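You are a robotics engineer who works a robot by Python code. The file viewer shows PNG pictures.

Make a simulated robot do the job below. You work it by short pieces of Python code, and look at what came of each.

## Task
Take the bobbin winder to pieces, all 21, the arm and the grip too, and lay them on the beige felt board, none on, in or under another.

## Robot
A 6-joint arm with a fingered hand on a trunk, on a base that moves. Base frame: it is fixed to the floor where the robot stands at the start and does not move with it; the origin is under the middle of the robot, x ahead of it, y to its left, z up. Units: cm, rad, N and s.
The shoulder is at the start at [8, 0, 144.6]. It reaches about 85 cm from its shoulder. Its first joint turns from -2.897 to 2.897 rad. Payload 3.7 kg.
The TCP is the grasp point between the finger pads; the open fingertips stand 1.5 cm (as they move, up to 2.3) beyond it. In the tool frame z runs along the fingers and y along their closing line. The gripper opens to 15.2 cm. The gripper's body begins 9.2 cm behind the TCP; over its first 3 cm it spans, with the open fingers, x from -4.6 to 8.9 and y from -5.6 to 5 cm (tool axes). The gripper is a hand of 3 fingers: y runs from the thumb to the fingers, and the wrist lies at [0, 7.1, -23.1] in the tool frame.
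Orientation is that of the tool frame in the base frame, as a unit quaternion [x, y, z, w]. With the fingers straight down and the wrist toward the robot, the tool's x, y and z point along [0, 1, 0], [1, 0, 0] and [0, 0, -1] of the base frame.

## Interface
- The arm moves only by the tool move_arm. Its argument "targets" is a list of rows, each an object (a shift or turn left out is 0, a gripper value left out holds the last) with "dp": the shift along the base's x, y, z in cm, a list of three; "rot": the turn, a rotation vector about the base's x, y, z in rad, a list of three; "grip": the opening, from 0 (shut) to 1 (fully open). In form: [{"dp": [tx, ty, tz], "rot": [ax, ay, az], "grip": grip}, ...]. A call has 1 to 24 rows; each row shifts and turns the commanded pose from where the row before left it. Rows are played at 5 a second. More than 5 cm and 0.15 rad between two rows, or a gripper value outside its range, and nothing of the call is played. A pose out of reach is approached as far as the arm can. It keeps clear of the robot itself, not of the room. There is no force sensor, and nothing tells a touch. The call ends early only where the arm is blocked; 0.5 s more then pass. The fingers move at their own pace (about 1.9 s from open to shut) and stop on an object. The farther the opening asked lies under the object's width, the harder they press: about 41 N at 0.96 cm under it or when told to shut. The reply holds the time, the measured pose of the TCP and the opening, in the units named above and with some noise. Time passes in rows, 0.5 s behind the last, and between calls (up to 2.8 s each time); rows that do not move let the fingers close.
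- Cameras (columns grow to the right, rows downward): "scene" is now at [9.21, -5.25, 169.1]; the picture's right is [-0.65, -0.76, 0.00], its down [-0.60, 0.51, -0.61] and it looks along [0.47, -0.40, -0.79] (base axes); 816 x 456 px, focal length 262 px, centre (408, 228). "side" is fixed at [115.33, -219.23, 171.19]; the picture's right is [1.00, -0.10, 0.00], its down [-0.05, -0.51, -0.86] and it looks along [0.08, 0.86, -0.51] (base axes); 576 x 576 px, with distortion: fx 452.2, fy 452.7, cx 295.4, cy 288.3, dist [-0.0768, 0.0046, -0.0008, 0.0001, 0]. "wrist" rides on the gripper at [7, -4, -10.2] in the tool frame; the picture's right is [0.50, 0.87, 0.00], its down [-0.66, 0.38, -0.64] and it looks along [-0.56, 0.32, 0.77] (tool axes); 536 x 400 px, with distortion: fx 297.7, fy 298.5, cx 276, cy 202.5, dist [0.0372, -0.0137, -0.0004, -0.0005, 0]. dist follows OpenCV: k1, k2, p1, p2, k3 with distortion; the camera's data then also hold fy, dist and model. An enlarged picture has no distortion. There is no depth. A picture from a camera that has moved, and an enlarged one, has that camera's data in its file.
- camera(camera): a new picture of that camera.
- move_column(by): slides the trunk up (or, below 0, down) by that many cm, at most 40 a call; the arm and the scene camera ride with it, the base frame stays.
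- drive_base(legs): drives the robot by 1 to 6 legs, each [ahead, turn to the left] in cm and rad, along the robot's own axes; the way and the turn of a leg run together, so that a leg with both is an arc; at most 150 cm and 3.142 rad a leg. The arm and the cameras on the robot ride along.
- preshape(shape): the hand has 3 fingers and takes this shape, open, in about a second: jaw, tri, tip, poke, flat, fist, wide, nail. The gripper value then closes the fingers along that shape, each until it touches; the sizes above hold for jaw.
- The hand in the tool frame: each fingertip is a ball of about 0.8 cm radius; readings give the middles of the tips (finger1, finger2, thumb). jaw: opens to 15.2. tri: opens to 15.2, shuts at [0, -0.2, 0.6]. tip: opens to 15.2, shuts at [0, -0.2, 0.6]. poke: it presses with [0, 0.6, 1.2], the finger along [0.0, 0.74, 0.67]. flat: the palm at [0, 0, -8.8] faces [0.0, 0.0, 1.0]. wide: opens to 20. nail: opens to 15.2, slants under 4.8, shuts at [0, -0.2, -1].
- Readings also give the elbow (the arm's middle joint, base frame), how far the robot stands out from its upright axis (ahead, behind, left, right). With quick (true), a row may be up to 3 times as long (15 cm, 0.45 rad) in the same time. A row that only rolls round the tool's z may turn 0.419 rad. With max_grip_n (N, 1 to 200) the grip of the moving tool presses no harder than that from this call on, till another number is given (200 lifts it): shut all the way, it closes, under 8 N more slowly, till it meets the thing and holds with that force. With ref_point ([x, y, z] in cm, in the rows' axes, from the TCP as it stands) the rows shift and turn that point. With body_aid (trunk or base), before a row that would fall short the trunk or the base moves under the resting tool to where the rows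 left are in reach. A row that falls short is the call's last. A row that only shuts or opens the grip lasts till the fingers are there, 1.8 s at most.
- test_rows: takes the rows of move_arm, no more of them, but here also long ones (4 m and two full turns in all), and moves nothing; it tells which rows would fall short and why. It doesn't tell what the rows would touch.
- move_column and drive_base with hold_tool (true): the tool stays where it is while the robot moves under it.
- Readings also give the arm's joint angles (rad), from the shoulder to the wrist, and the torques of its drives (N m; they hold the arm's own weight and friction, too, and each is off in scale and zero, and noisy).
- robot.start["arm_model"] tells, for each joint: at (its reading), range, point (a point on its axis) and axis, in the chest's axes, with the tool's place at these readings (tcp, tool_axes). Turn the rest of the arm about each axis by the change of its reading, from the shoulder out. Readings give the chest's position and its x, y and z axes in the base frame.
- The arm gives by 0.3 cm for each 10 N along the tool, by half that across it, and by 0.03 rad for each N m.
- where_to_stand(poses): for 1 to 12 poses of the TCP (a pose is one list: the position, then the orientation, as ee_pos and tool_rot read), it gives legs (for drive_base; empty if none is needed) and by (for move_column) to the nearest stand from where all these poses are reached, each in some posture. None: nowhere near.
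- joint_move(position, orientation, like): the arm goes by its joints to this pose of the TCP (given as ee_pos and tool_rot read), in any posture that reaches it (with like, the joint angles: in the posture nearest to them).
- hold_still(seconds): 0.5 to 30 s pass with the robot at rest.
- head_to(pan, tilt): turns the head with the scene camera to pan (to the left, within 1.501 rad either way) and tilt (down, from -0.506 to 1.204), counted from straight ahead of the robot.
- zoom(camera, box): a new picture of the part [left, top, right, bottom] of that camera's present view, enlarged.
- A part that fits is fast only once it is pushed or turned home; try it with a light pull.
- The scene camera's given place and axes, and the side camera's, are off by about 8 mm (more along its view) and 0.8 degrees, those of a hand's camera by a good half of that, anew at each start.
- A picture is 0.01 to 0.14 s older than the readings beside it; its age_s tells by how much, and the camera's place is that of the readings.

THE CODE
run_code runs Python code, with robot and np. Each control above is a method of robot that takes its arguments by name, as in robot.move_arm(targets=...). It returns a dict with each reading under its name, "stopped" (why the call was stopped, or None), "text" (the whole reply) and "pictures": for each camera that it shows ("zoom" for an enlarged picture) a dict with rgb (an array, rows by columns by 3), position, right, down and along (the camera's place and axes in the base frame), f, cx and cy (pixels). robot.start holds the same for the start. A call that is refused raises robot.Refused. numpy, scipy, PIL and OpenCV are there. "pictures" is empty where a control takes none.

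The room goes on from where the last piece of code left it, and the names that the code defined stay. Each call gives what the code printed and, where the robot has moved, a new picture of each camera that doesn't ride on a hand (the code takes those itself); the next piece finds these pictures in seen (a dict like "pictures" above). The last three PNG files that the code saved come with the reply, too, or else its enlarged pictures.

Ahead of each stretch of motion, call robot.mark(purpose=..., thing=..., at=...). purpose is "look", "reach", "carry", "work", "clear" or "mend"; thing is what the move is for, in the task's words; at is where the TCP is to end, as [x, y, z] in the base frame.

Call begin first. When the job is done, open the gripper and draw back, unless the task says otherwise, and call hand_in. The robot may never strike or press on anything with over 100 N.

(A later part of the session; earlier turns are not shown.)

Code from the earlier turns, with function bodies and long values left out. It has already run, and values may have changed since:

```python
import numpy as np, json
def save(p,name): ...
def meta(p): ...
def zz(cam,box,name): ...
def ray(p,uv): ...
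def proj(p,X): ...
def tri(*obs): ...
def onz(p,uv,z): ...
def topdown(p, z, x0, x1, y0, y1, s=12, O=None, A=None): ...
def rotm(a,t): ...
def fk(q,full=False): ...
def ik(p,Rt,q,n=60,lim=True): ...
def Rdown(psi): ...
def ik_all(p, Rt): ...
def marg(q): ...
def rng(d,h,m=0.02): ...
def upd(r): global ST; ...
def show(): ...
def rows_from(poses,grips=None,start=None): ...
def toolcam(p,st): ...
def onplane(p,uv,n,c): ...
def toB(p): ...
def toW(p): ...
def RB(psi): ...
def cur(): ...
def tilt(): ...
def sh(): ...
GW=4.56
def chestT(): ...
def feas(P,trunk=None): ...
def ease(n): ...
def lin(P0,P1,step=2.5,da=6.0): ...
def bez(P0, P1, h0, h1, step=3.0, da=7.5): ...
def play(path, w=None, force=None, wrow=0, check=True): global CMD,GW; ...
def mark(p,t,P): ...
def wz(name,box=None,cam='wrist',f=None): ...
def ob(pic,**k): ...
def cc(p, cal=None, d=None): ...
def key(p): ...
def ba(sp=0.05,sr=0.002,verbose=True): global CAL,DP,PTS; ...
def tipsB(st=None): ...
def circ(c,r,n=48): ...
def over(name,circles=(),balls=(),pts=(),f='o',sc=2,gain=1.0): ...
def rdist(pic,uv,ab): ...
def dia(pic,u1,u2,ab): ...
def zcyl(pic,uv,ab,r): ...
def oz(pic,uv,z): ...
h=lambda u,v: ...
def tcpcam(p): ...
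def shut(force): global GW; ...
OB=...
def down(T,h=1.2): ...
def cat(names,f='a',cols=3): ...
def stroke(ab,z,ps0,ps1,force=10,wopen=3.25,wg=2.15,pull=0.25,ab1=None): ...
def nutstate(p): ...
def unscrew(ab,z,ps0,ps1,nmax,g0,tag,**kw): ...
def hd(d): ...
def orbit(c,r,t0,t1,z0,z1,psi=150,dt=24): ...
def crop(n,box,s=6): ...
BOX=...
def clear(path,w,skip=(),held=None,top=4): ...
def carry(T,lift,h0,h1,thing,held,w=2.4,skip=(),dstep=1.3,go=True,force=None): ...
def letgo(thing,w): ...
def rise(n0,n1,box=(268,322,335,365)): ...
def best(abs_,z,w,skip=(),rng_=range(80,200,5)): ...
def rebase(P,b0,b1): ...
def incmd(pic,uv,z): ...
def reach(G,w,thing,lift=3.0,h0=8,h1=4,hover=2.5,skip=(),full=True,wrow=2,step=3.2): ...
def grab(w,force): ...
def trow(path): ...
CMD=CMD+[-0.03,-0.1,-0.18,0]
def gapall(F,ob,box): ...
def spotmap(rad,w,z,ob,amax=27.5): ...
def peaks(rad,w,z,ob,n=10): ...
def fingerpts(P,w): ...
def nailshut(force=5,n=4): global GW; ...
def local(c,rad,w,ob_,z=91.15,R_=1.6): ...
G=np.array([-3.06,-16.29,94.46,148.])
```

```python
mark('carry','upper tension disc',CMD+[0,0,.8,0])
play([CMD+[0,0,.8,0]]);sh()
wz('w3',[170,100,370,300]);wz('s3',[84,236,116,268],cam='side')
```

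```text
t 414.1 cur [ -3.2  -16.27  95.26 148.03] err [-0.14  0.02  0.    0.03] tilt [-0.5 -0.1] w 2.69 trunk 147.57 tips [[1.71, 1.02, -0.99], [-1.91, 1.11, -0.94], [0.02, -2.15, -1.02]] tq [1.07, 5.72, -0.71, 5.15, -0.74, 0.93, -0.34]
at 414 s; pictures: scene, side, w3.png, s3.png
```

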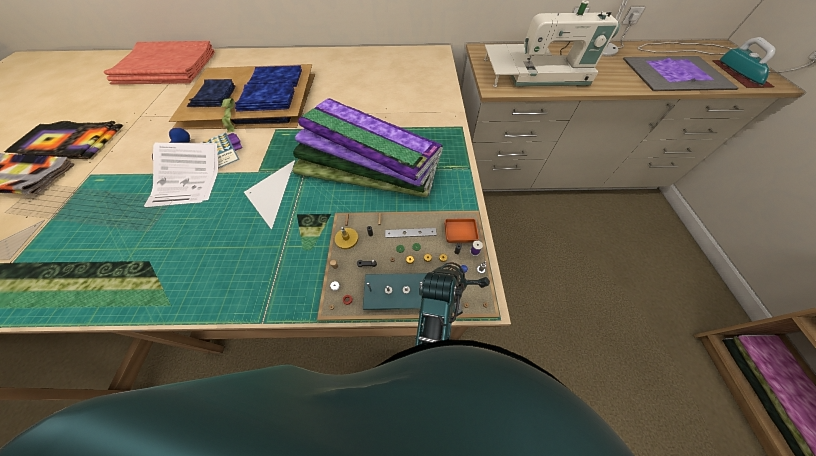

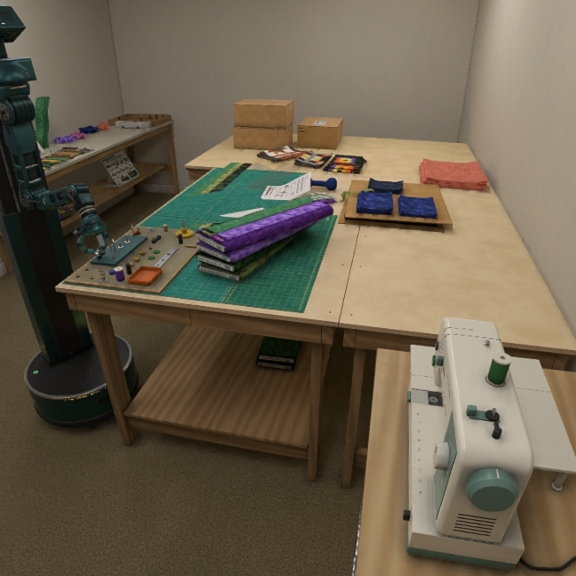

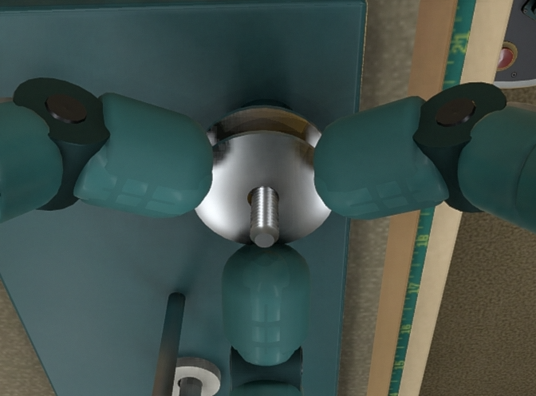

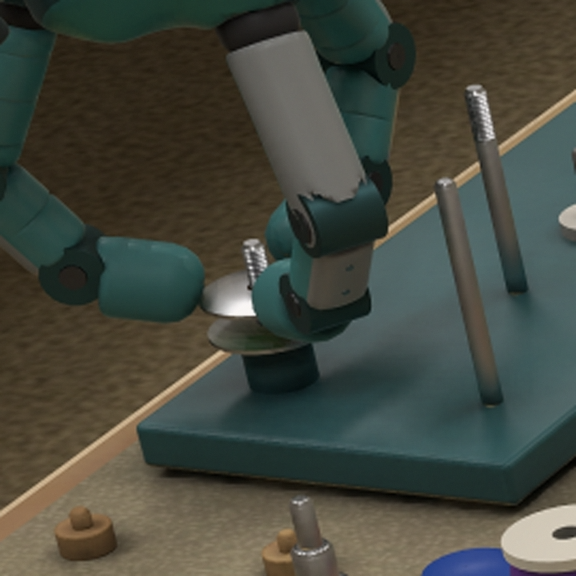

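```python
T=np.array([15,2.3,91.05,125.])
up=[CMD+[0,0,.8,0],CMD+[0,0,1.6,0],CMD+[0,0,2.4,0]]
H=T+[0,0,1.3,0]
for h0,h1 in [(6,13),(7,13),(8,12)]:
    path=up+bez(up[-1],H,h0,h1,3.0)+down(T,1.3)
    print(h0,h1,len(path),clear(path[2:],2.8,held=(1.65,0.0),skip=('studT','tens')),min(feas(P) for P in path))
print(np.round(np.array(path),1))
```

```text
6 13 17 [('green', 1.1), ('p1', 1.22), ('bridge', 1.41), ('arm2', 1.55)] 0.20811433424292503
7 13 18 [('green', 1.1), ('p1', 1.22), ('bridge', 1.41), ('arm2', 1.55)] 0.20811433424292503
8 12 18 [('green', 1.1), ('p1', 1.22), ('bridge', 1.41), ('arm2', 1.55)] 0.20811433424292503
[[ -3.1 -16.3  96.1 148. ]
 [ -3.1 -16.3  96.9 148. ]
 [ -3.1 -16.3  97.7 148. ]
 [ -2.3 -15.5 100.2 147.1]
 [ -0.7 -13.9 101.6 145. ]
 [  1.1 -12.  102.4 142.7]
 [  3.1 -10.  102.7 140.2]
 [  5.   -8.  102.6 137.8]
 [  6.9  -6.  102.3 135.3]
 [  8.8  -4.1 101.6 132.9]
 [ 10.6  -2.2 100.7 130.6]
 [ 12.3  -0.5  99.3 128.5]
 [ 13.7   0.9  97.4 126.7]
 [ 14.7   2.   95.1 125.4]
 [ 15.    2.3  92.4 125. ]
 [ 15.    2.3  91.6 125. ]
 [ 15.    2.3  91.2 125. ]
 [ 15.    2.3  91.  125. ]]
at 414 s; pictures: none, as the robot has not moved
```

```python
path=up+bez(up[-1],H,6,13,3.0)+down(T,1.3)
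mark('carry','upper tension disc',T);play(path);sh()
wz('w4',[170,100,370,300]);wz('s4',[84,222,164,302],cam='side')
```

```text
t 418.0 cur [ 14.92   2.29  91.16 125.36] err [-0.08 -0.01  0.11  0.36] tilt [-0.   -0.26] w 2.6 trunk 147.58 tips [[1.71, 1.02, -0.99], [-1.86, 0.98, -1.0], [0.02, -2.15, -1.02]] tq [0.17, 11.59, -0.61, 3.68, -0.37, -0.02, -0.19]
at 418 s; pictures: scene, side, w4.png, s4.png
```

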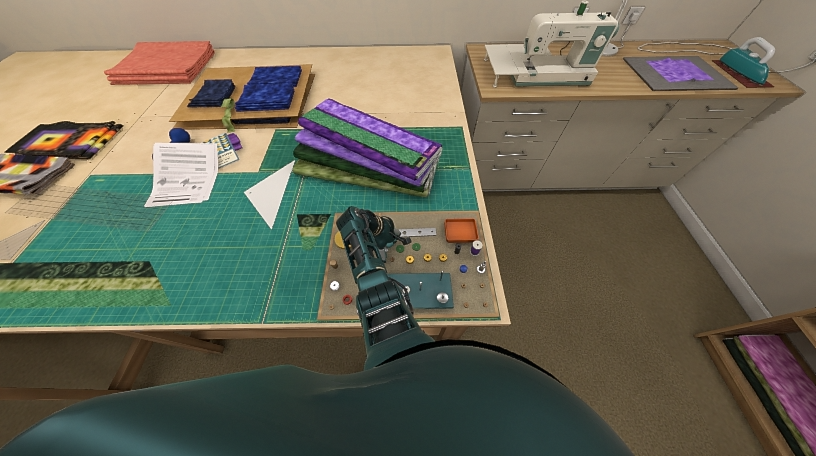

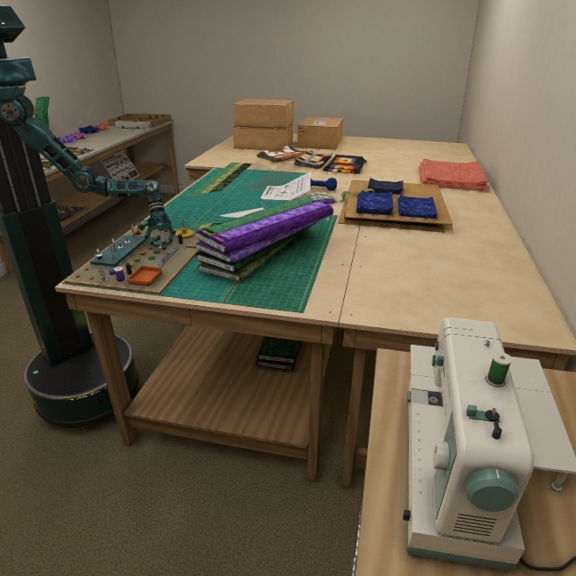

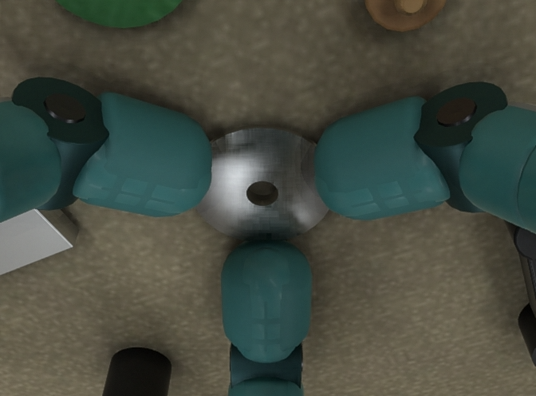

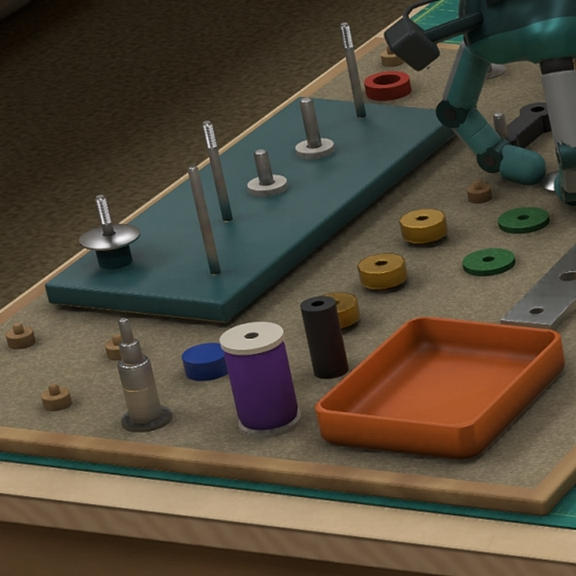

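```python
mark('clear','upper tension disc',CMD+[0,0,.3,0]); play([CMD.copy(),CMD+[0,0,.1,0],CMD+[0,0,.3,0]],w=[3.4,4.1,None]);sh()
wz('w5',[170,100,370,300]);wz('s5',[84,236,116,268],cam='side')
```

```text
t 419.7 cur [ 14.97   2.4   91.38 124.89] err [-0.03  0.1   0.03 -0.11] tilt [-0.46 -0.1 ] w 3.98 trunk 147.57 tips [[2.56, 1.4, -0.99], [-2.48, 1.44, -1.04], [-0.03, -2.82, -1.1]] tq [0.62, 13.13, -0.74, 3.77, -0.55, -0.08, -0.22]
at 420 s; pictures: scene, side, w5.png, s5.png
```

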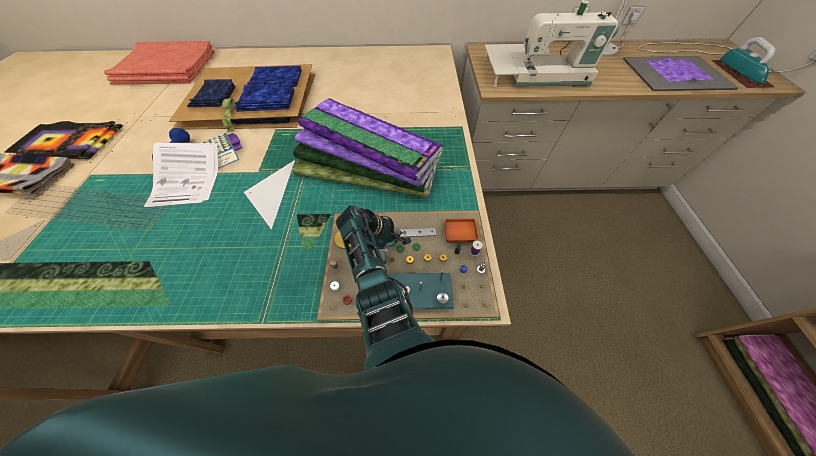

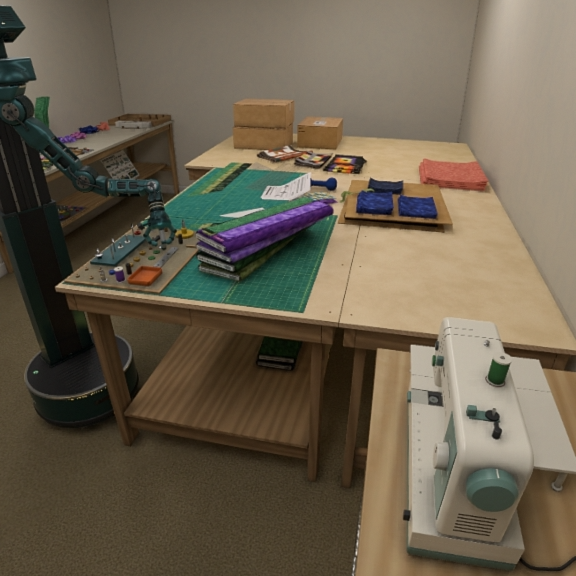

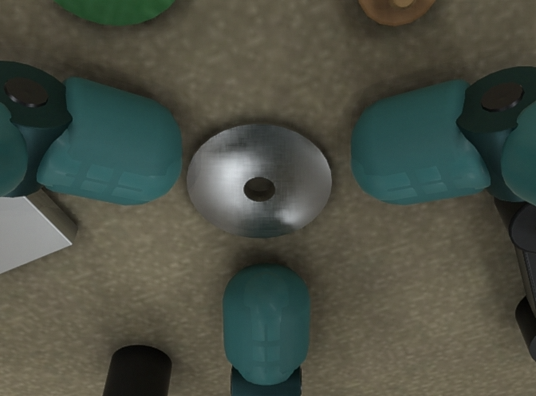

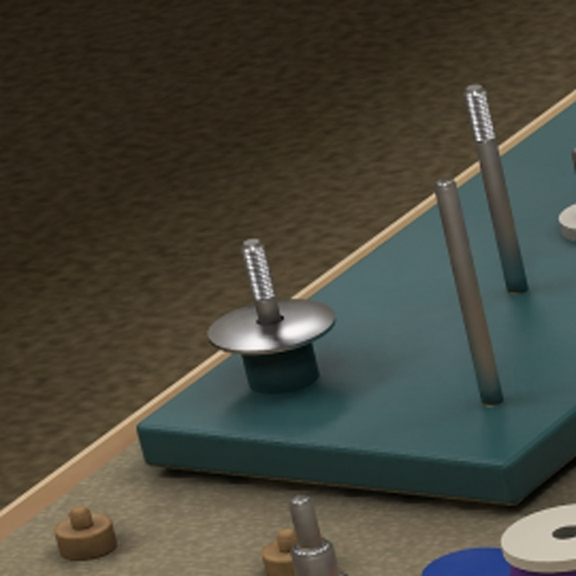

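```python
OB['disc1']=(15,2.3,1.65,91.65);OB['tens']=(-3.06,-16.25,1.62,94.82)
G=np.array([-3.06,-16.29,94.05,148.])
reach(G,4.3,'lower tension disc',lift=2.8,h0=11,h1=8.5,hover=2.0,skip=('tens','studT'),wrow=3,full=True)
wz('w6',[170,100,370,300]);wz('s6',[84,236,116,268],cam='side')
```

```text
reach [('pin', 0.89), ('studR', 1.27), ('studT', 1.76), ('tens', 1.78)] [('plate', 1.45), ('studR', 1.48), ('pin', 2.03), ('p3', 3.98)] 0.23
t 423.3 cur [ -3.13 -16.2   93.89 148.03] err [-0.07  0.09 -0.16  0.03] tilt [-0.34 -0.12] w 4.28 trunk 147.61 tips [[2.6, 1.51, -1.03], [-2.69, 1.48, -1.06], [-0.05, -2.91, -1.1]] tq [-0.07, 3.82, -0.63, 4.48, -0.35, 0.49, -0.14]
at 423 s; pictures: scene, side, w6.png, s6.png
```

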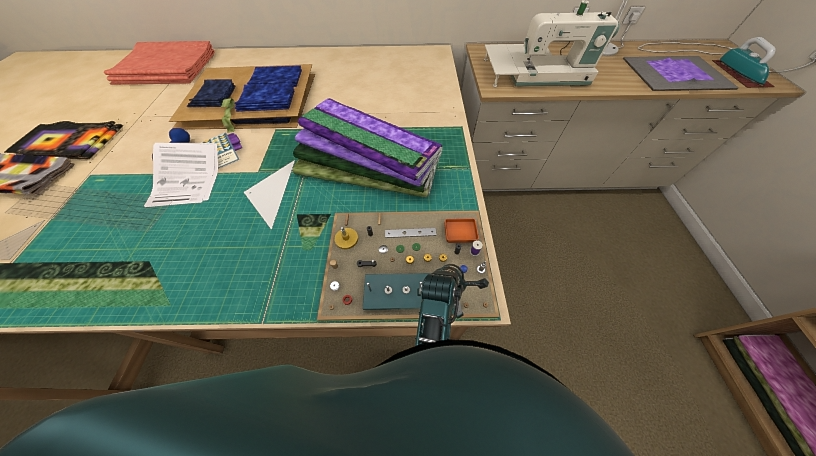

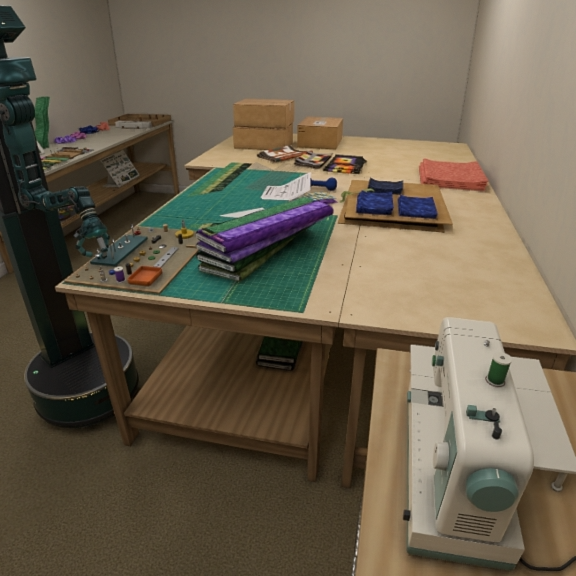

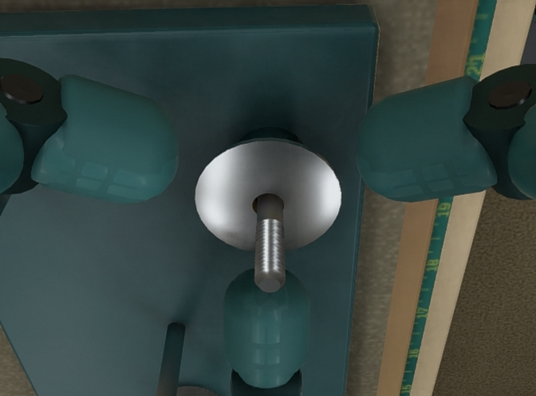

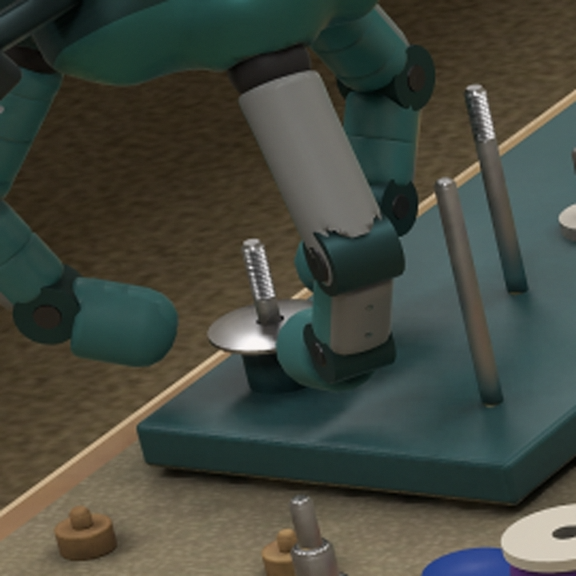

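```python
nailshut()
mark('carry','lower tension disc',CMD+[0,0,.8,0])
play([CMD+[0,0,.8,0]]);sh()
wz('w7',[170,100,370,300]);wz('s7',[84,236,116,268],cam='side')
best([(11.5,14.5),(-1.5,-26.33),(4,11.5),(4.5,11.8),(13,13),(14,9)],91.05,4.1,rng_=range(60,200,5))
```

```text
t 425.4 cur [ -3.14 -16.2   94.18 148.03] err [-0.08  0.09  0.13  0.03] tilt [-0.25 -0.05] w 2.61 trunk 147.61 tips [[1.81, 1.01, -0.91], [-1.88, 1.15, -0.95], [0.12, -2.07, -0.99]] tq [0.56, 4.1, -0.66, 4.01, -0.39, 0.46, -0.24]
t 426.0 cur [ -3.23 -16.1   94.71 148.03] err [-0.17  0.19 -0.14  0.03] tilt [-0.34 -0.12] w 2.62 trunk 147.61 tips [[1.81, 1.01, -0.91], [-1.82, 1.11, -0.99], [0.12, -2.07, -0.99]] tq [0.15, 5.61, -0.59, 5.2, -0.44, 0.84, -0.19]
11.5 14.5 [(('wheel', 1.86), 125), (('wheel', 1.59), 120), (('wheel', 1.49), 130)]
-1.5 -26.33 [(('p5', -0.54), 60), (('p4', -0.57), 120), (('p5', -0.7), 90)]
4 11.5 [(('arm', 0.58), 135), (('tyre', 0.19), 130), (('arm', 0.16), 140)]
4.5 11.8 [(('tyre', 0.26), 130), (('arm', 0.01), 135), (('tyre', -0.05), 125)]
13 13 [(('wheel', 0.34), 130), (('arm', 0.04), 135), (('wheel', -0.02), 125)]
14 9 [(('arm2', 0.53), 185), (('wheel', 0.26), 190), (('arm2', 0.05), 180)]
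at 426 s; pictures: scene, side, w7.png, s7.png
```

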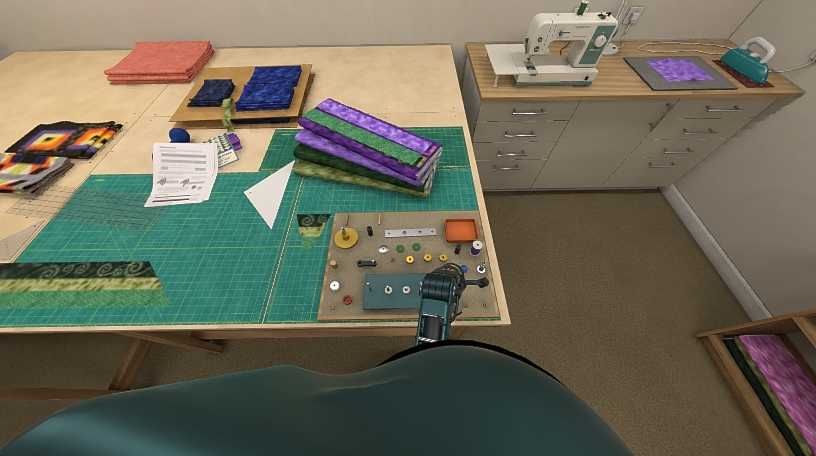

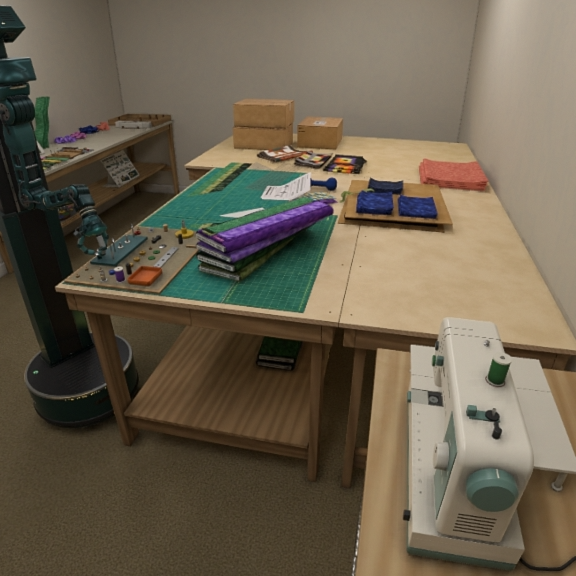

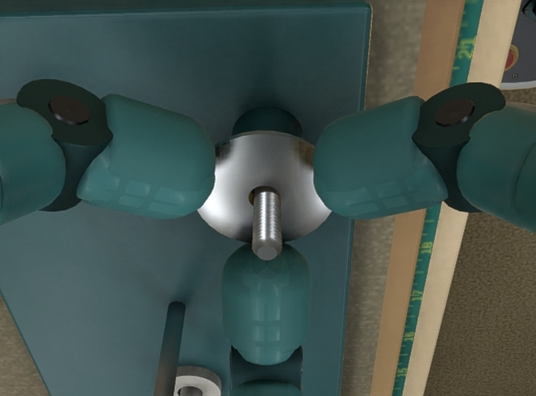

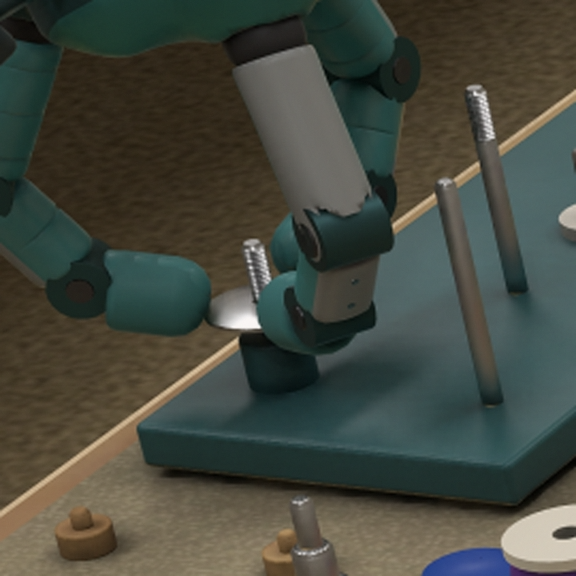

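```python
T=np.array([11.7,14.4,91.05,125.])
up=[CMD+[0,0,.9,0],CMD+[0,0,1.8,0],CMD+[0,0,2.7,0]]
H=T+[0,0,1.3,0]
for h0,h1 in [(6,13),(7,13),(8,12),(7,14)]:
    path=up+bez(up[-1],H,h0,h1,3.2)+down(T,1.3)
    print(h0,h1,len(path),clear(path[2:],2.8,held=(1.65,0.0),skip=('studT','tens'),top=5),min(feas(P) for P in path))
path=up+bez(up[-1],H,7,13,3.2)+down(T,1.3)
c=clear(path[2:],2.8,held=(1.65,0.0),skip=('studT','tens'))
if c[0][1]>0.8:
    mark('carry','lower tension disc',T);play(path);sh()
    wz('w8',[170,100,370,300]);wz('s8',[84,222,164,302],cam='side')
```

```text
6 13 19 [('pin', 1.42), ('studR', 1.67), ('wheel', 1.74), ('grip', 1.75), ('arm', 1.91)] 0.20797482601737105
7 13 19 [('pin', 1.58), ('wheel', 1.74), ('grip', 1.75), ('arm', 1.9), ('studR', 1.93)] 0.20797482601737105
8 12 19 [('pin', 1.69), ('wheel', 1.74), ('grip', 1.75), ('arm', 1.85), ('studR', 2.02)] 0.20797482601737105
7 14 19 [('pin', 1.59), ('wheel', 1.74), ('grip', 1.75), ('arm', 1.94), ('studR', 1.95)] 0.20797482601737105
t 430.3 cur [ 11.63  14.49  91.16 124.89] err [-0.07  0.09  0.11 -0.11] tilt [-0.31  0.11] w 2.57 trunk 147.54 tips [[1.76, 0.98, -1.03], [-1.83, 0.91, -1.0], [0.0, -2.07, -0.93]] tq [0.22, 12.96, -0.67, 3.24, -0.39, 0.04, -0.09]
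at 430 s; pictures: scene, side, w8.png, s8.png
```

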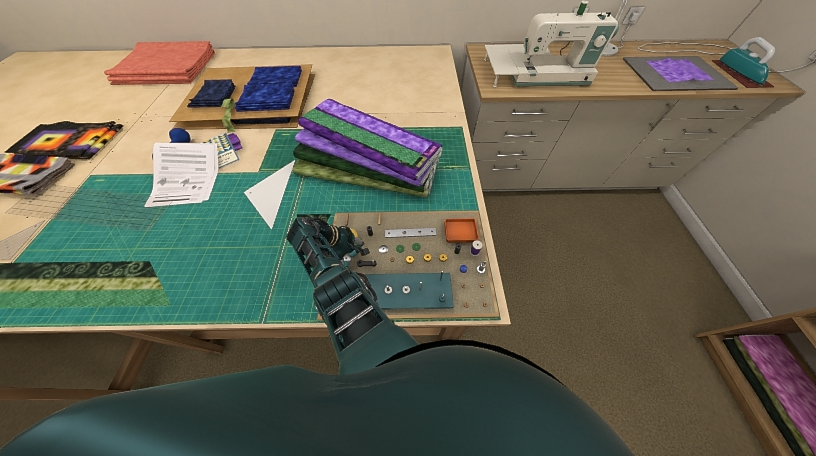

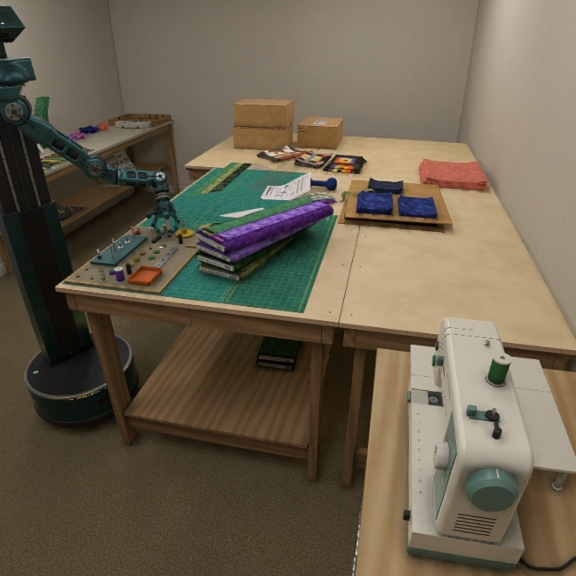

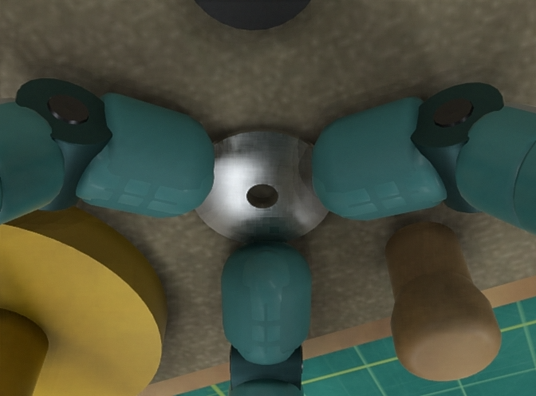

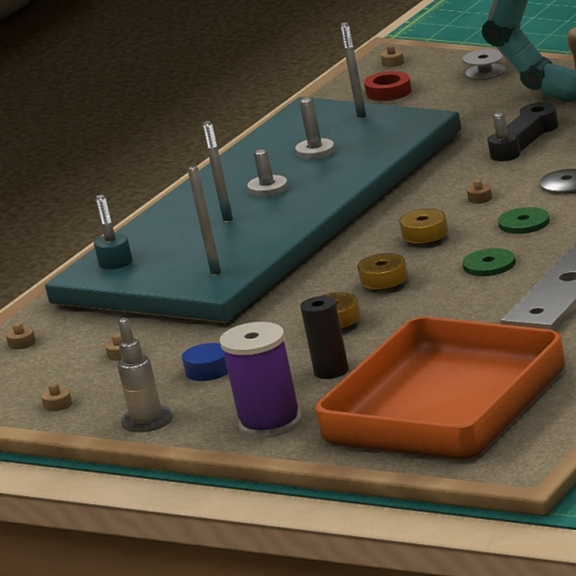

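```python
mark('clear','lower tension disc',CMD+[0,0,.3,0]); play([CMD.copy(),CMD+[0,0,.1,0],CMD+[0,0,.3,0]],w=[3.3,3.9,None]);sh()
OB['disc2']=(11.7,14.4,1.65,91.65);OB['tens']=(-3.06,-16.25,0.9,94.5)
wz('w9',[170,100,370,300]);wz('s9',[100,212,144,256],cam='side');wz('sc9',[360,262,460,318],cam='scene')
best([(0.1,0)],92.47,3.5,skip=('plate','wash1','pinW'),rng_=range(60,200,4))
best([(0.11,-5.47)],92.47,3.5,skip=('plate','wash2','pinS','wash1'),rng_=range(60,200,4))
for ps in range(108,140,4):print(ps,clear([np.array([0.1,0,92.47,ps])],3.5,skip=('plate','wash1','pinW'),top=2),clear([np.array([0.11,-5.47,92.47,ps])],3.5,skip=('plate','wash2','pinS','wash1'),top=2))
```

```text
t 432.0 cur [ 11.77  14.37  91.39 124.89] err [ 0.07 -0.03  0.04 -0.11] tilt [-0.31  0.11] w 3.72 trunk 147.49 tips [[2.42, 1.43, -1.0], [-2.38, 1.37, -1.02], [-0.01, -2.71, -0.97]] tq [0.5, 13.96, -0.62, 3.79, -0.51, -0.21, -0.21]
0.1 0 [(('studL', 0.96), 124), (('studL', 0.96), 176), (('wash2', 0.8), 180)]
0.11 -5.47 [(('pinW', 1.02), 124), (('studR', 0.9), 120), (('pinW', 0.64), 128)]
108 [('wash2', 0.06), ('pinS', 0.27)] [('studR', 0.1), ('pinW', 2.27)]
112 [('wash2', 0.28), ('pinS', 0.63)] [('studR', 0.37), ('pinW', 1.99)]
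116 [('wash2', 0.52), ('pinS', 1.0)] [('studR', 0.63), ('pinW', 1.7)]
120 [('wash2', 0.78), ('studL', 1.32)] [('studR', 0.9), ('pinW', 1.38)]
124 [('studL', 0.96), ('wash2', 1.05)] [('pinW', 1.02), ('studR', 1.17)]
128 [('studL', 0.61), ('wash2', 1.31)] [('pinW', 0.64), ('studR', 1.44)]
132 [('studL', 0.25), ('wash2', 1.57)] [('pinW', 0.26), ('studR', 1.7)]
136 [('studL', -0.1), ('wash2', 1.84)] [('pinW', -0.12), ('studR', 1.94)]
at 432 s; pictures: scene, side, w9.png, s9.png, sc9.png
```

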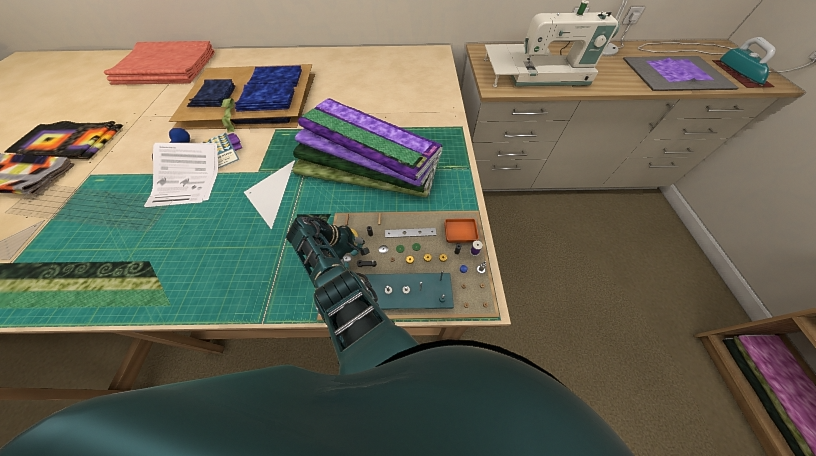

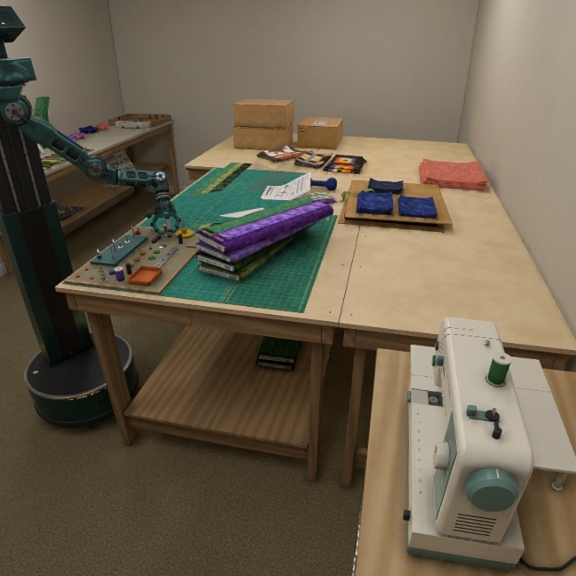

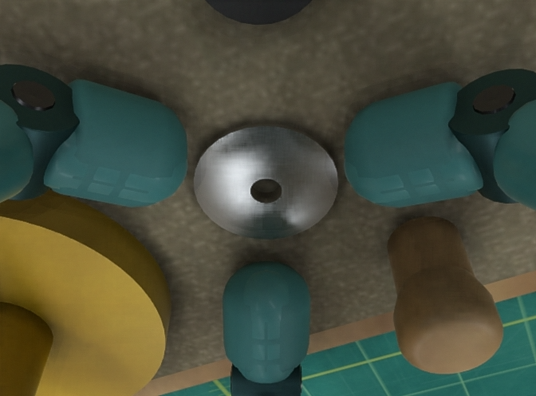

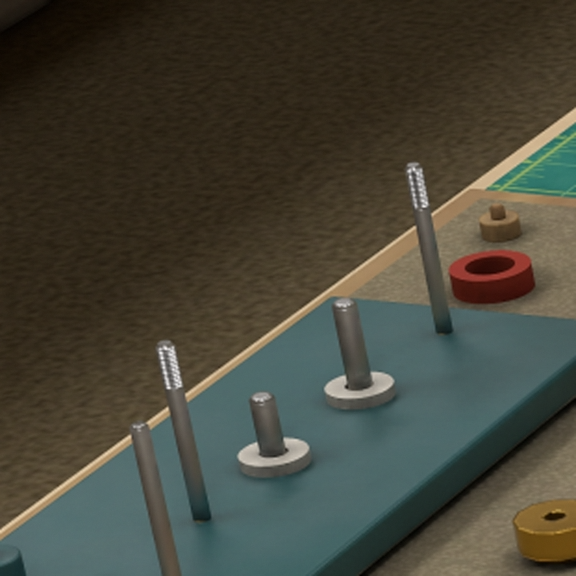

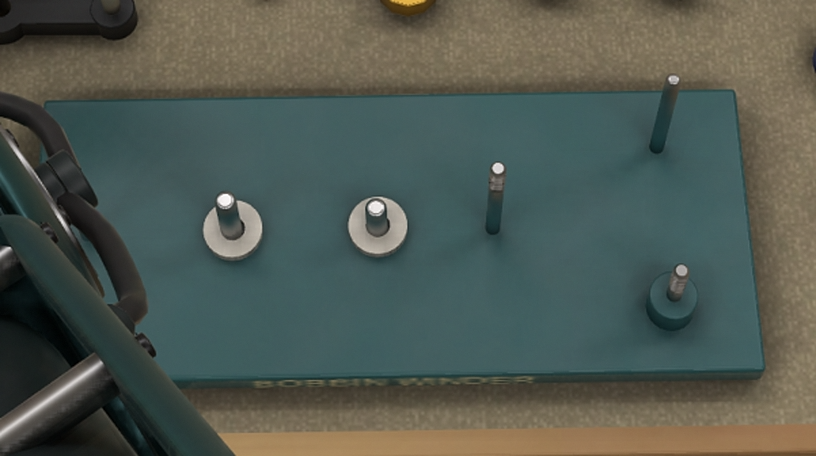

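```python
G=np.array([0.12,-0.03,92.47,123.])
def plan_reach(G,w,lift,h0,h1,hover,step=3.2):
    H=G+[0,0,hover,0];up=[CMD+[0,0,lift*0.4,0],CMD+[0,0,lift,0]];path=up+bez(up[-1],H,h0,h1,step)
    return path,clear(path[1:],max(w,GW)),min(feas(P) for P in path)
for a in [(2.8,9,9,1.6),(2.8,10,10,1.6),(2.8,10,11,1.6),(2.8,11,12,1.6)]:
    p,c,f=plan_reach(G,3.5,*a);print(a,len(p),c,round(f,2),round(max(P[2] for P in p),1))
```

```text
(2.8, 9, 9, 1.6) 10 [('studL', 1.24), ('pinW', 1.29), ('plate', 1.47), ('pinS', 1.6)] 0.13 100.9
(2.8, 10, 10, 1.6) 11 [('studL', 1.24), ('pinW', 1.35), ('plate', 1.47), ('pinS', 1.6)] 0.11 101.5
(2.8, 10, 11, 1.6) 11 [('studL', 1.24), ('pinW', 1.39), ('plate', 1.47), ('pinS', 1.6)] 0.1 101.9
(2.8, 11, 12, 1.6) 11 [('studL', 1.24), ('pinW', 1.4), ('plate', 1.47), ('pinS', 1.6)] 0.08 102.6
at 432 s; pictures: none, as the robot has not moved
```

```python
reach(G,3.5,'washer under the wheel',lift=2.8,h0=9,h1=9,hover=1.6,skip=('plate','wash1','pinW'),wrow=3,full=False)
wz('w10',[170,100,370,300]);wz('s10',[100,212,144,256],cam='side')
```

```text
reach [('studL', 1.24), ('pinW', 1.29), ('plate', 1.47), ('pinS', 1.6)] [('wash2', 0.98), ('studL', 1.08), ('pinS', 1.6), ('studR', 3.76)] 0.13
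t 434.4 cur [  0.19   0.08  94.04 122.8 ] err [ 0.07  0.11 -0.03 -0.2 ] tilt [-0.51  0.01] w 3.47 trunk 147.5 tips [[2.15, 1.3, -0.99], [-2.25, 1.33, -1.04], [0.03, -2.59, -0.98]] tq [-0.17, 6.78, -0.75, 4.33, -0.68, -0.02, -0.16]
at 434 s; pictures: scene, side, w10.png, s10.png
```

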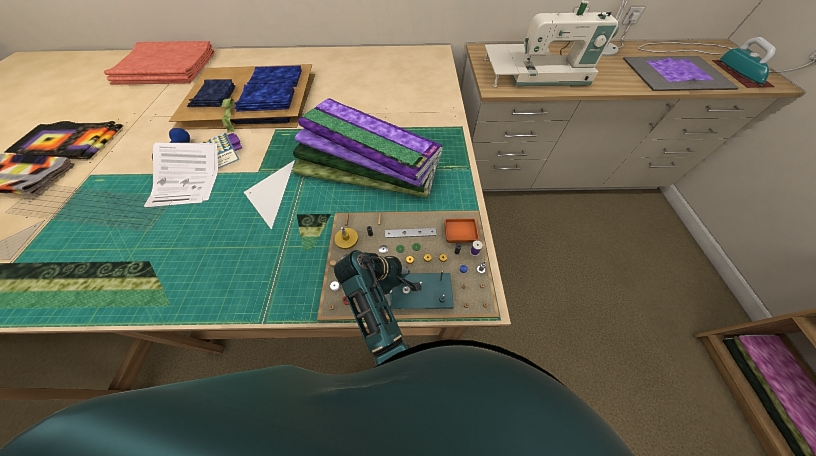

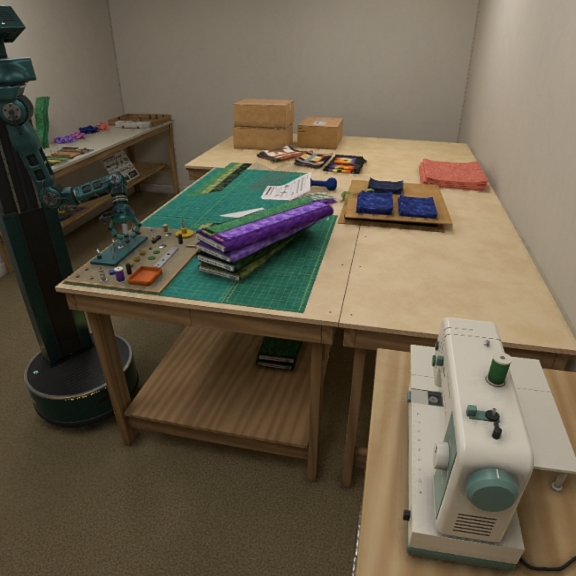

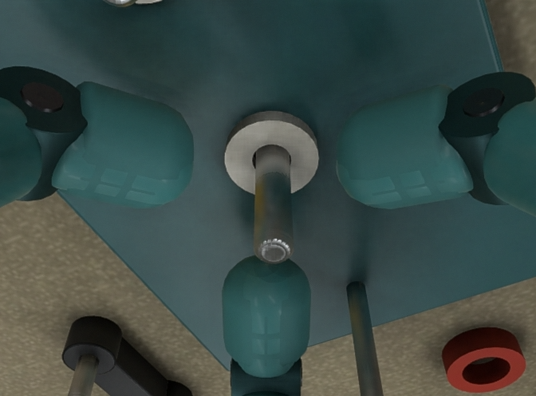

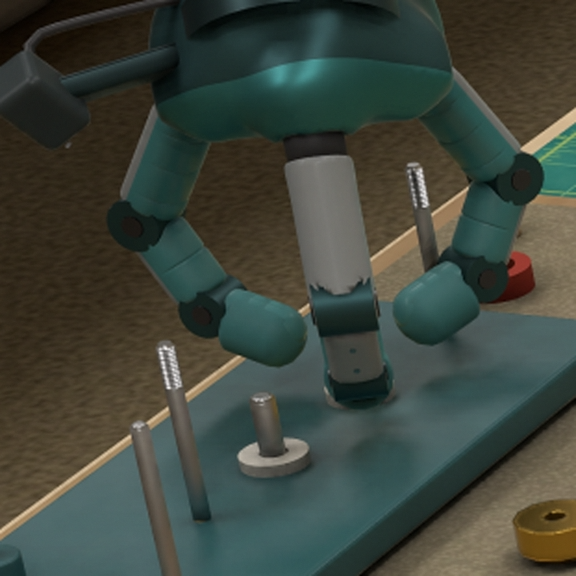

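```python
r1=incmd('w10',(272,160),93.17); r2=incmd('w10',(274,251),96.3)
for T in [(4,11.5,91.1,135),(-1.5,-27.5,91.1,90),(-1.5,-26.33,91.1,120),(-1.5,-26.33,91.1,150)]:
    print(T,clear([np.array(T,float)],3.0),feas(np.array(T,float)))
```

```text
seen [ 0.25 -0.   93.17] in cmd [ 0.05  0.07 92.98]
seen [ 0.19 -0.06 96.3 ] in cmd [-0.01  0.02 96.11]
(4, 11.5, 91.1, 135) [('arm', 0.64), ('plate', 0.64), ('tyre', 0.79), ('bobbin', 0.94)] 0.45554540451357073
(-1.5, -27.5, 91.1, 90) [('p5', 0.39), ('p3', 0.4), ('p4', 1.53), ('p6', 1.54)] 0.5625391323546913
(-1.5, -26.33, 91.1, 120) [('p4', -0.53), ('p3', -0.51), ('p5', 1.24), ('p6', 1.25)] 0.5392957151472926
(-1.5, -26.33, 91.1, 150) [('p6', -0.64), ('p4', -0.61), ('plate', 1.04), ('p3', 1.36)] -9
at 434 s; pictures: none, as the robot has not moved
```

```python
G=np.array([0.06,0.04,92.47,123.])
mark('reach','washer under the wheel',G)
play([np.r_[G[:2],93.2,123.],G+[0,0,.25,0],G]);sh()
nailshut()
mark('carry','washer under the wheel',CMD+[0,0,.8,0])
play([CMD+[0,0,.8,0]]);sh()
wz('w11',[170,100,370,300]);wz('s11',[100,222,140,262],cam='side')
```

```text
t 435.5 cur [  0.12   0.07  92.64 122.8 ] err [ 0.06  0.03  0.17 -0.2 ] tilt [-0.51  0.01] w 3.52 trunk 147.5 tips [[2.15, 1.3, -0.99], [-2.25, 1.33, -1.04], [0.03, -2.59, -0.98]] tq [0.23, 6.29, -0.59, 3.48, -0.45, -0.01, -0.15]
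t 437.0 cur [  0.1    0.11  92.66 122.8 ] err [ 0.04  0.07  0.19 -0.2 ] tilt [-0.51  0.01] w 1.68 trunk 147.49 tips [[1.35, 0.83, -1.03], [-1.41, 0.78, -0.99], [-0.03, -1.69, -0.97]] tq [0.57, 6.03, -0.66, 3.1, -0.53, 0.11, -0.15]
t 437.7 cur [ -0.15   0.04  93.2  122.8 ] err [-0.21 -0.   -0.07 -0.2 ] tilt [-0.51  0.01] w 1.65 trunk 147.49 tips [[1.35, 0.83, -1.03], [-1.41, 0.78, -0.99], [-0.03, -1.69, -0.97]] tq [0.32, 8.21, -0.68, 4.19, -0.96, 0.3, -0.11]
at 438 s; pictures: scene, side, w11.png, s11.png
```

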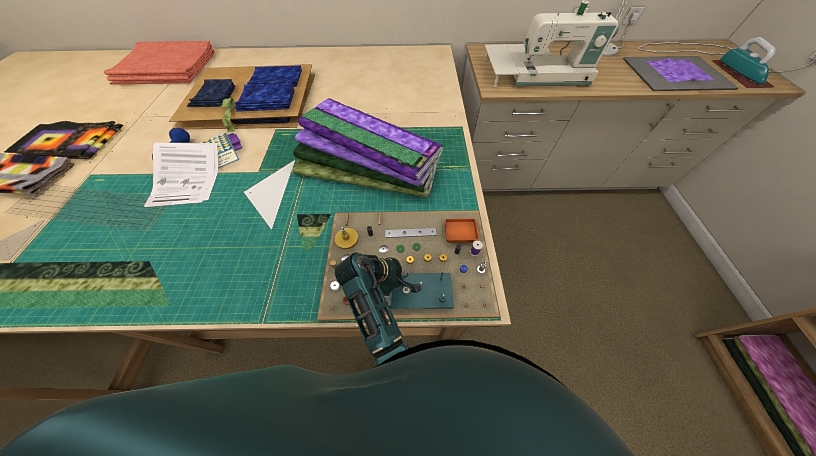

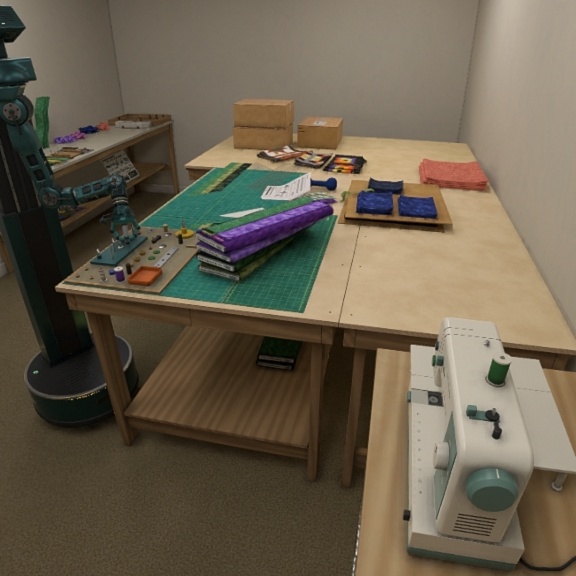

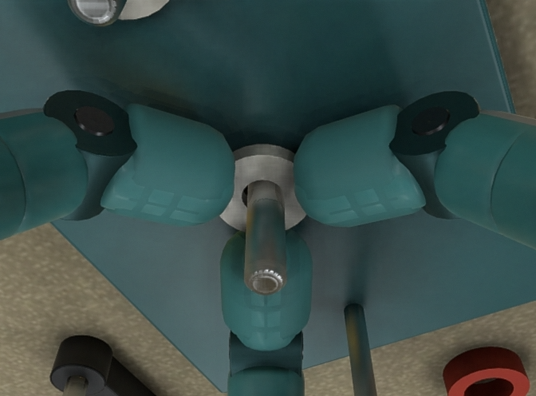

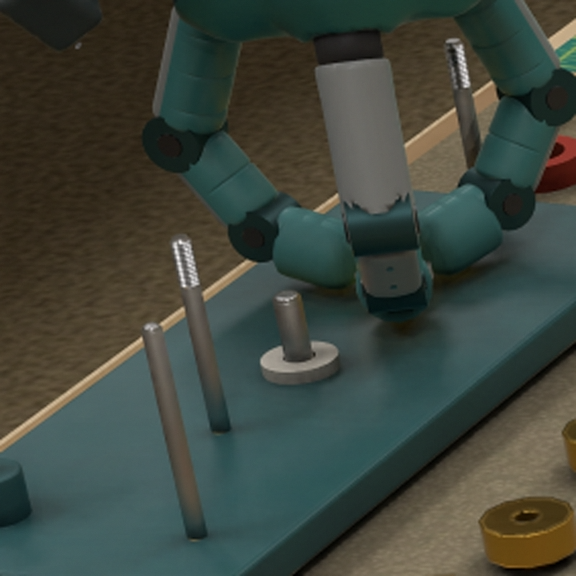

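```python
ob2={k:v for k,v in OB.items() if k not in('wash1','wash2')}
peaks(1.15+0.6,2.9,91.1,ob2,n=10)
```

```text
[25.5  7.5] 0.8 165 feas -9 -9
[ 27.  -15.5] 0.65 155 feas -9 0.4
[ 4.  11.5] 0.64 135 feas 0.46 0.33
[27. -3.] 0.54 170 feas -9 0.3
[ 6. 15.] 0.48 145 feas 0.58 0.45
[16.5  9. ] 0.42 185 feas 0.25 0.2
[ -1.5 -27.5] 0.39 90 feas 0.56 0.43
[ 16.5 -14.5] 0.36 130 feas 0.85 0.74
[27. -7.] 0.34 165 feas -9 0.33
[ 27. -11.] 0.34 165 feas -9 0.22
at 438 s; pictures: none, as the robot has not moved
```

```python
def fine(c,psis,R=0.9,w=2.9,z=91.1,ob=None):
    ob=ob or ob2
    aa,bb=np.meshgrid(np.arange(-R,R+.01,0.1),np.arange(-R,R+.01,0.1));C=np.stack([aa.ravel(),bb.ravel()],1)+c;bst=(-9,)
    for ps in psis:
        F=fingerpts(np.array([0,0,z,ps]),w)[None]+np.c_[C,np.zeros((len(C),2))][:,None,:]
        g=gapall(F,ob,BOX);i=g.argmax()
        if g[i]>bst[0] and feas(np.r_[C[i],z,ps])>0.1:bst=(g[i],np.r_[C[i],z,ps])
    T=bst[1];print(np.round(T,2),clear([T+[0,0,5,0],T],w,skip=('wash',)),round(feas(T),2));return T
T1=fine(np.array([4,11.5]),range(120,150,2))
T2=fine(np.array([16.5,-14.5]),range(90,160,2))
T3=fine(np.array([-1.5,-27.5]),range(76,104,2),R=1.5)
T4=fine(np.array([-1.5,-25.]),range(130,160,2),R=1.5)
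T5=fine(np.array([16.,-18.]),range(80,160,2),R=1.5)
T6=fine(np.array([6,15.]),range(120,170,2))
```

```text
[  4.4  11.6  91.1 130. ] [('arm', 0.67), ('plate', 0.67), ('tyre', 0.68), ('grip', 0.97)] 0.42
[ 16.5 -14.6  91.1 128. ] [('nutT', 0.46), ('nutR', 0.46), ('bridge', 0.52), ('tray', 0.54)] 0.88
[ -1.1 -28.1  91.1  92. ] [('p4', 0.93), ('p5', 0.95), ('p3', 0.96), ('p6', 1.03)] 0.59
[ -0.5 -25.2  91.1 140. ] [('p3', 0.16), ('p4', 0.17), ('plate', 0.17), ('p6', 0.85)] 0.14
[ 16.8 -16.7  91.1 158. ] [('bridge', 0.44), ('tray', 0.5), ('nutT', 0.52), ('pad', 0.85)] 0.17
[  5.1  15.4  91.1 146. ] [('bobbin', 0.88), ('disc2', 0.9), ('arm', 0.97), ('tyre', 1.14)] 0.57
at 438 s; pictures: none, as the robot has not moved
```

```python
T=T1.copy();T[2]=91.05
up=[CMD+[0,0,.85*k,0] for k in range(1,5)]
H=T+[0,0,1.3,0]
for h0,h1 in [(5,11),(6,12),(6,13),(7,14)]:
    path=up+bez(up[-1],H,h0,h1,2.6)+down(T,1.3)
    print(h0,h1,len(path),clear(path[3:-3],1.8,held=(1.15,0.0),skip=('pinW','wash1'),top=3),clear(path[-4:],1.8,held=(1.15,0.0),skip=('pinW','wash1'),top=3),round(min(feas(P) for P in path),2),round(max(P[2] for P in path),1))
for ps in range(123,135,3):print(ps,[clear([np.array([0.06,0.04,z,ps])],1.8,skip=('pinW','wash1','plate'),top=1) for z in (93.3,95,96.7,98)])
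```

```text
5 11 15 [('plate', 0.96), ('studL', 1.16), ('arm', 1.3)] [('plate', 0.69), ('arm', 0.72), ('tyre', 1.04)] 0.12 100.6
6 12 15 [('plate', 0.96), ('studL', 1.18), ('arm', 1.3)] [('plate', 0.69), ('arm', 0.72), ('tyre', 1.04)] 0.1 101.3
6 13 16 [('plate', 0.96), ('studL', 1.18), ('arm', 1.3)] [('plate', 0.69), ('arm', 0.72), ('tyre', 1.04)] 0.09 101.6
7 14 16 [('plate', 0.96), ('studL', 1.18), ('arm', 1.3)] [('plate', 0.69), ('arm', 0.72), ('tyre', 1.04)] 0.07 102.3
123 [[('studL', 1.0)], [('studL', 1.04)], [('studL', 1.19)], [('studL', 1.39)]]
126 [[('studL', 0.73)], [('studL', 0.78)], [('studL', 0.97)], [('studL', 1.2)]]
129 [[('studL', 0.46)], [('studL', 0.53)], [('studL', 0.75)], [('studL', 1.01)]]
132 [[('studL', 0.18)], [('studL', 0.28)], [('studL', 0.54)], [('studL', 0.84)]]
at 438 s; pictures: none, as the robot has not moved
```

```python
path=up+bez(up[-1],H,5,11,2.6)+down(T,1.3)
mark('carry','washer under the wheel',T);play(path);sh()
wz('w12',[170,100,370,300]);wz('s12',[100,200,170,270],cam='side')
```

```text
t 440.9 cur [  4.27  11.79  91.05 129.77] err [-0.13  0.19  0.   -0.23] tilt [-0.3  -0.16] w 1.77 trunk 147.5 tips [[1.35, 0.83, -1.03], [-1.41, 0.78, -0.99], [0.06, -1.7, -1.17]] tq [0.18, 9.85, -0.63, 4.02, -0.6, -0.05, -0.2]
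at 441 s; pictures: scene, side, w12.png, s12.png
```

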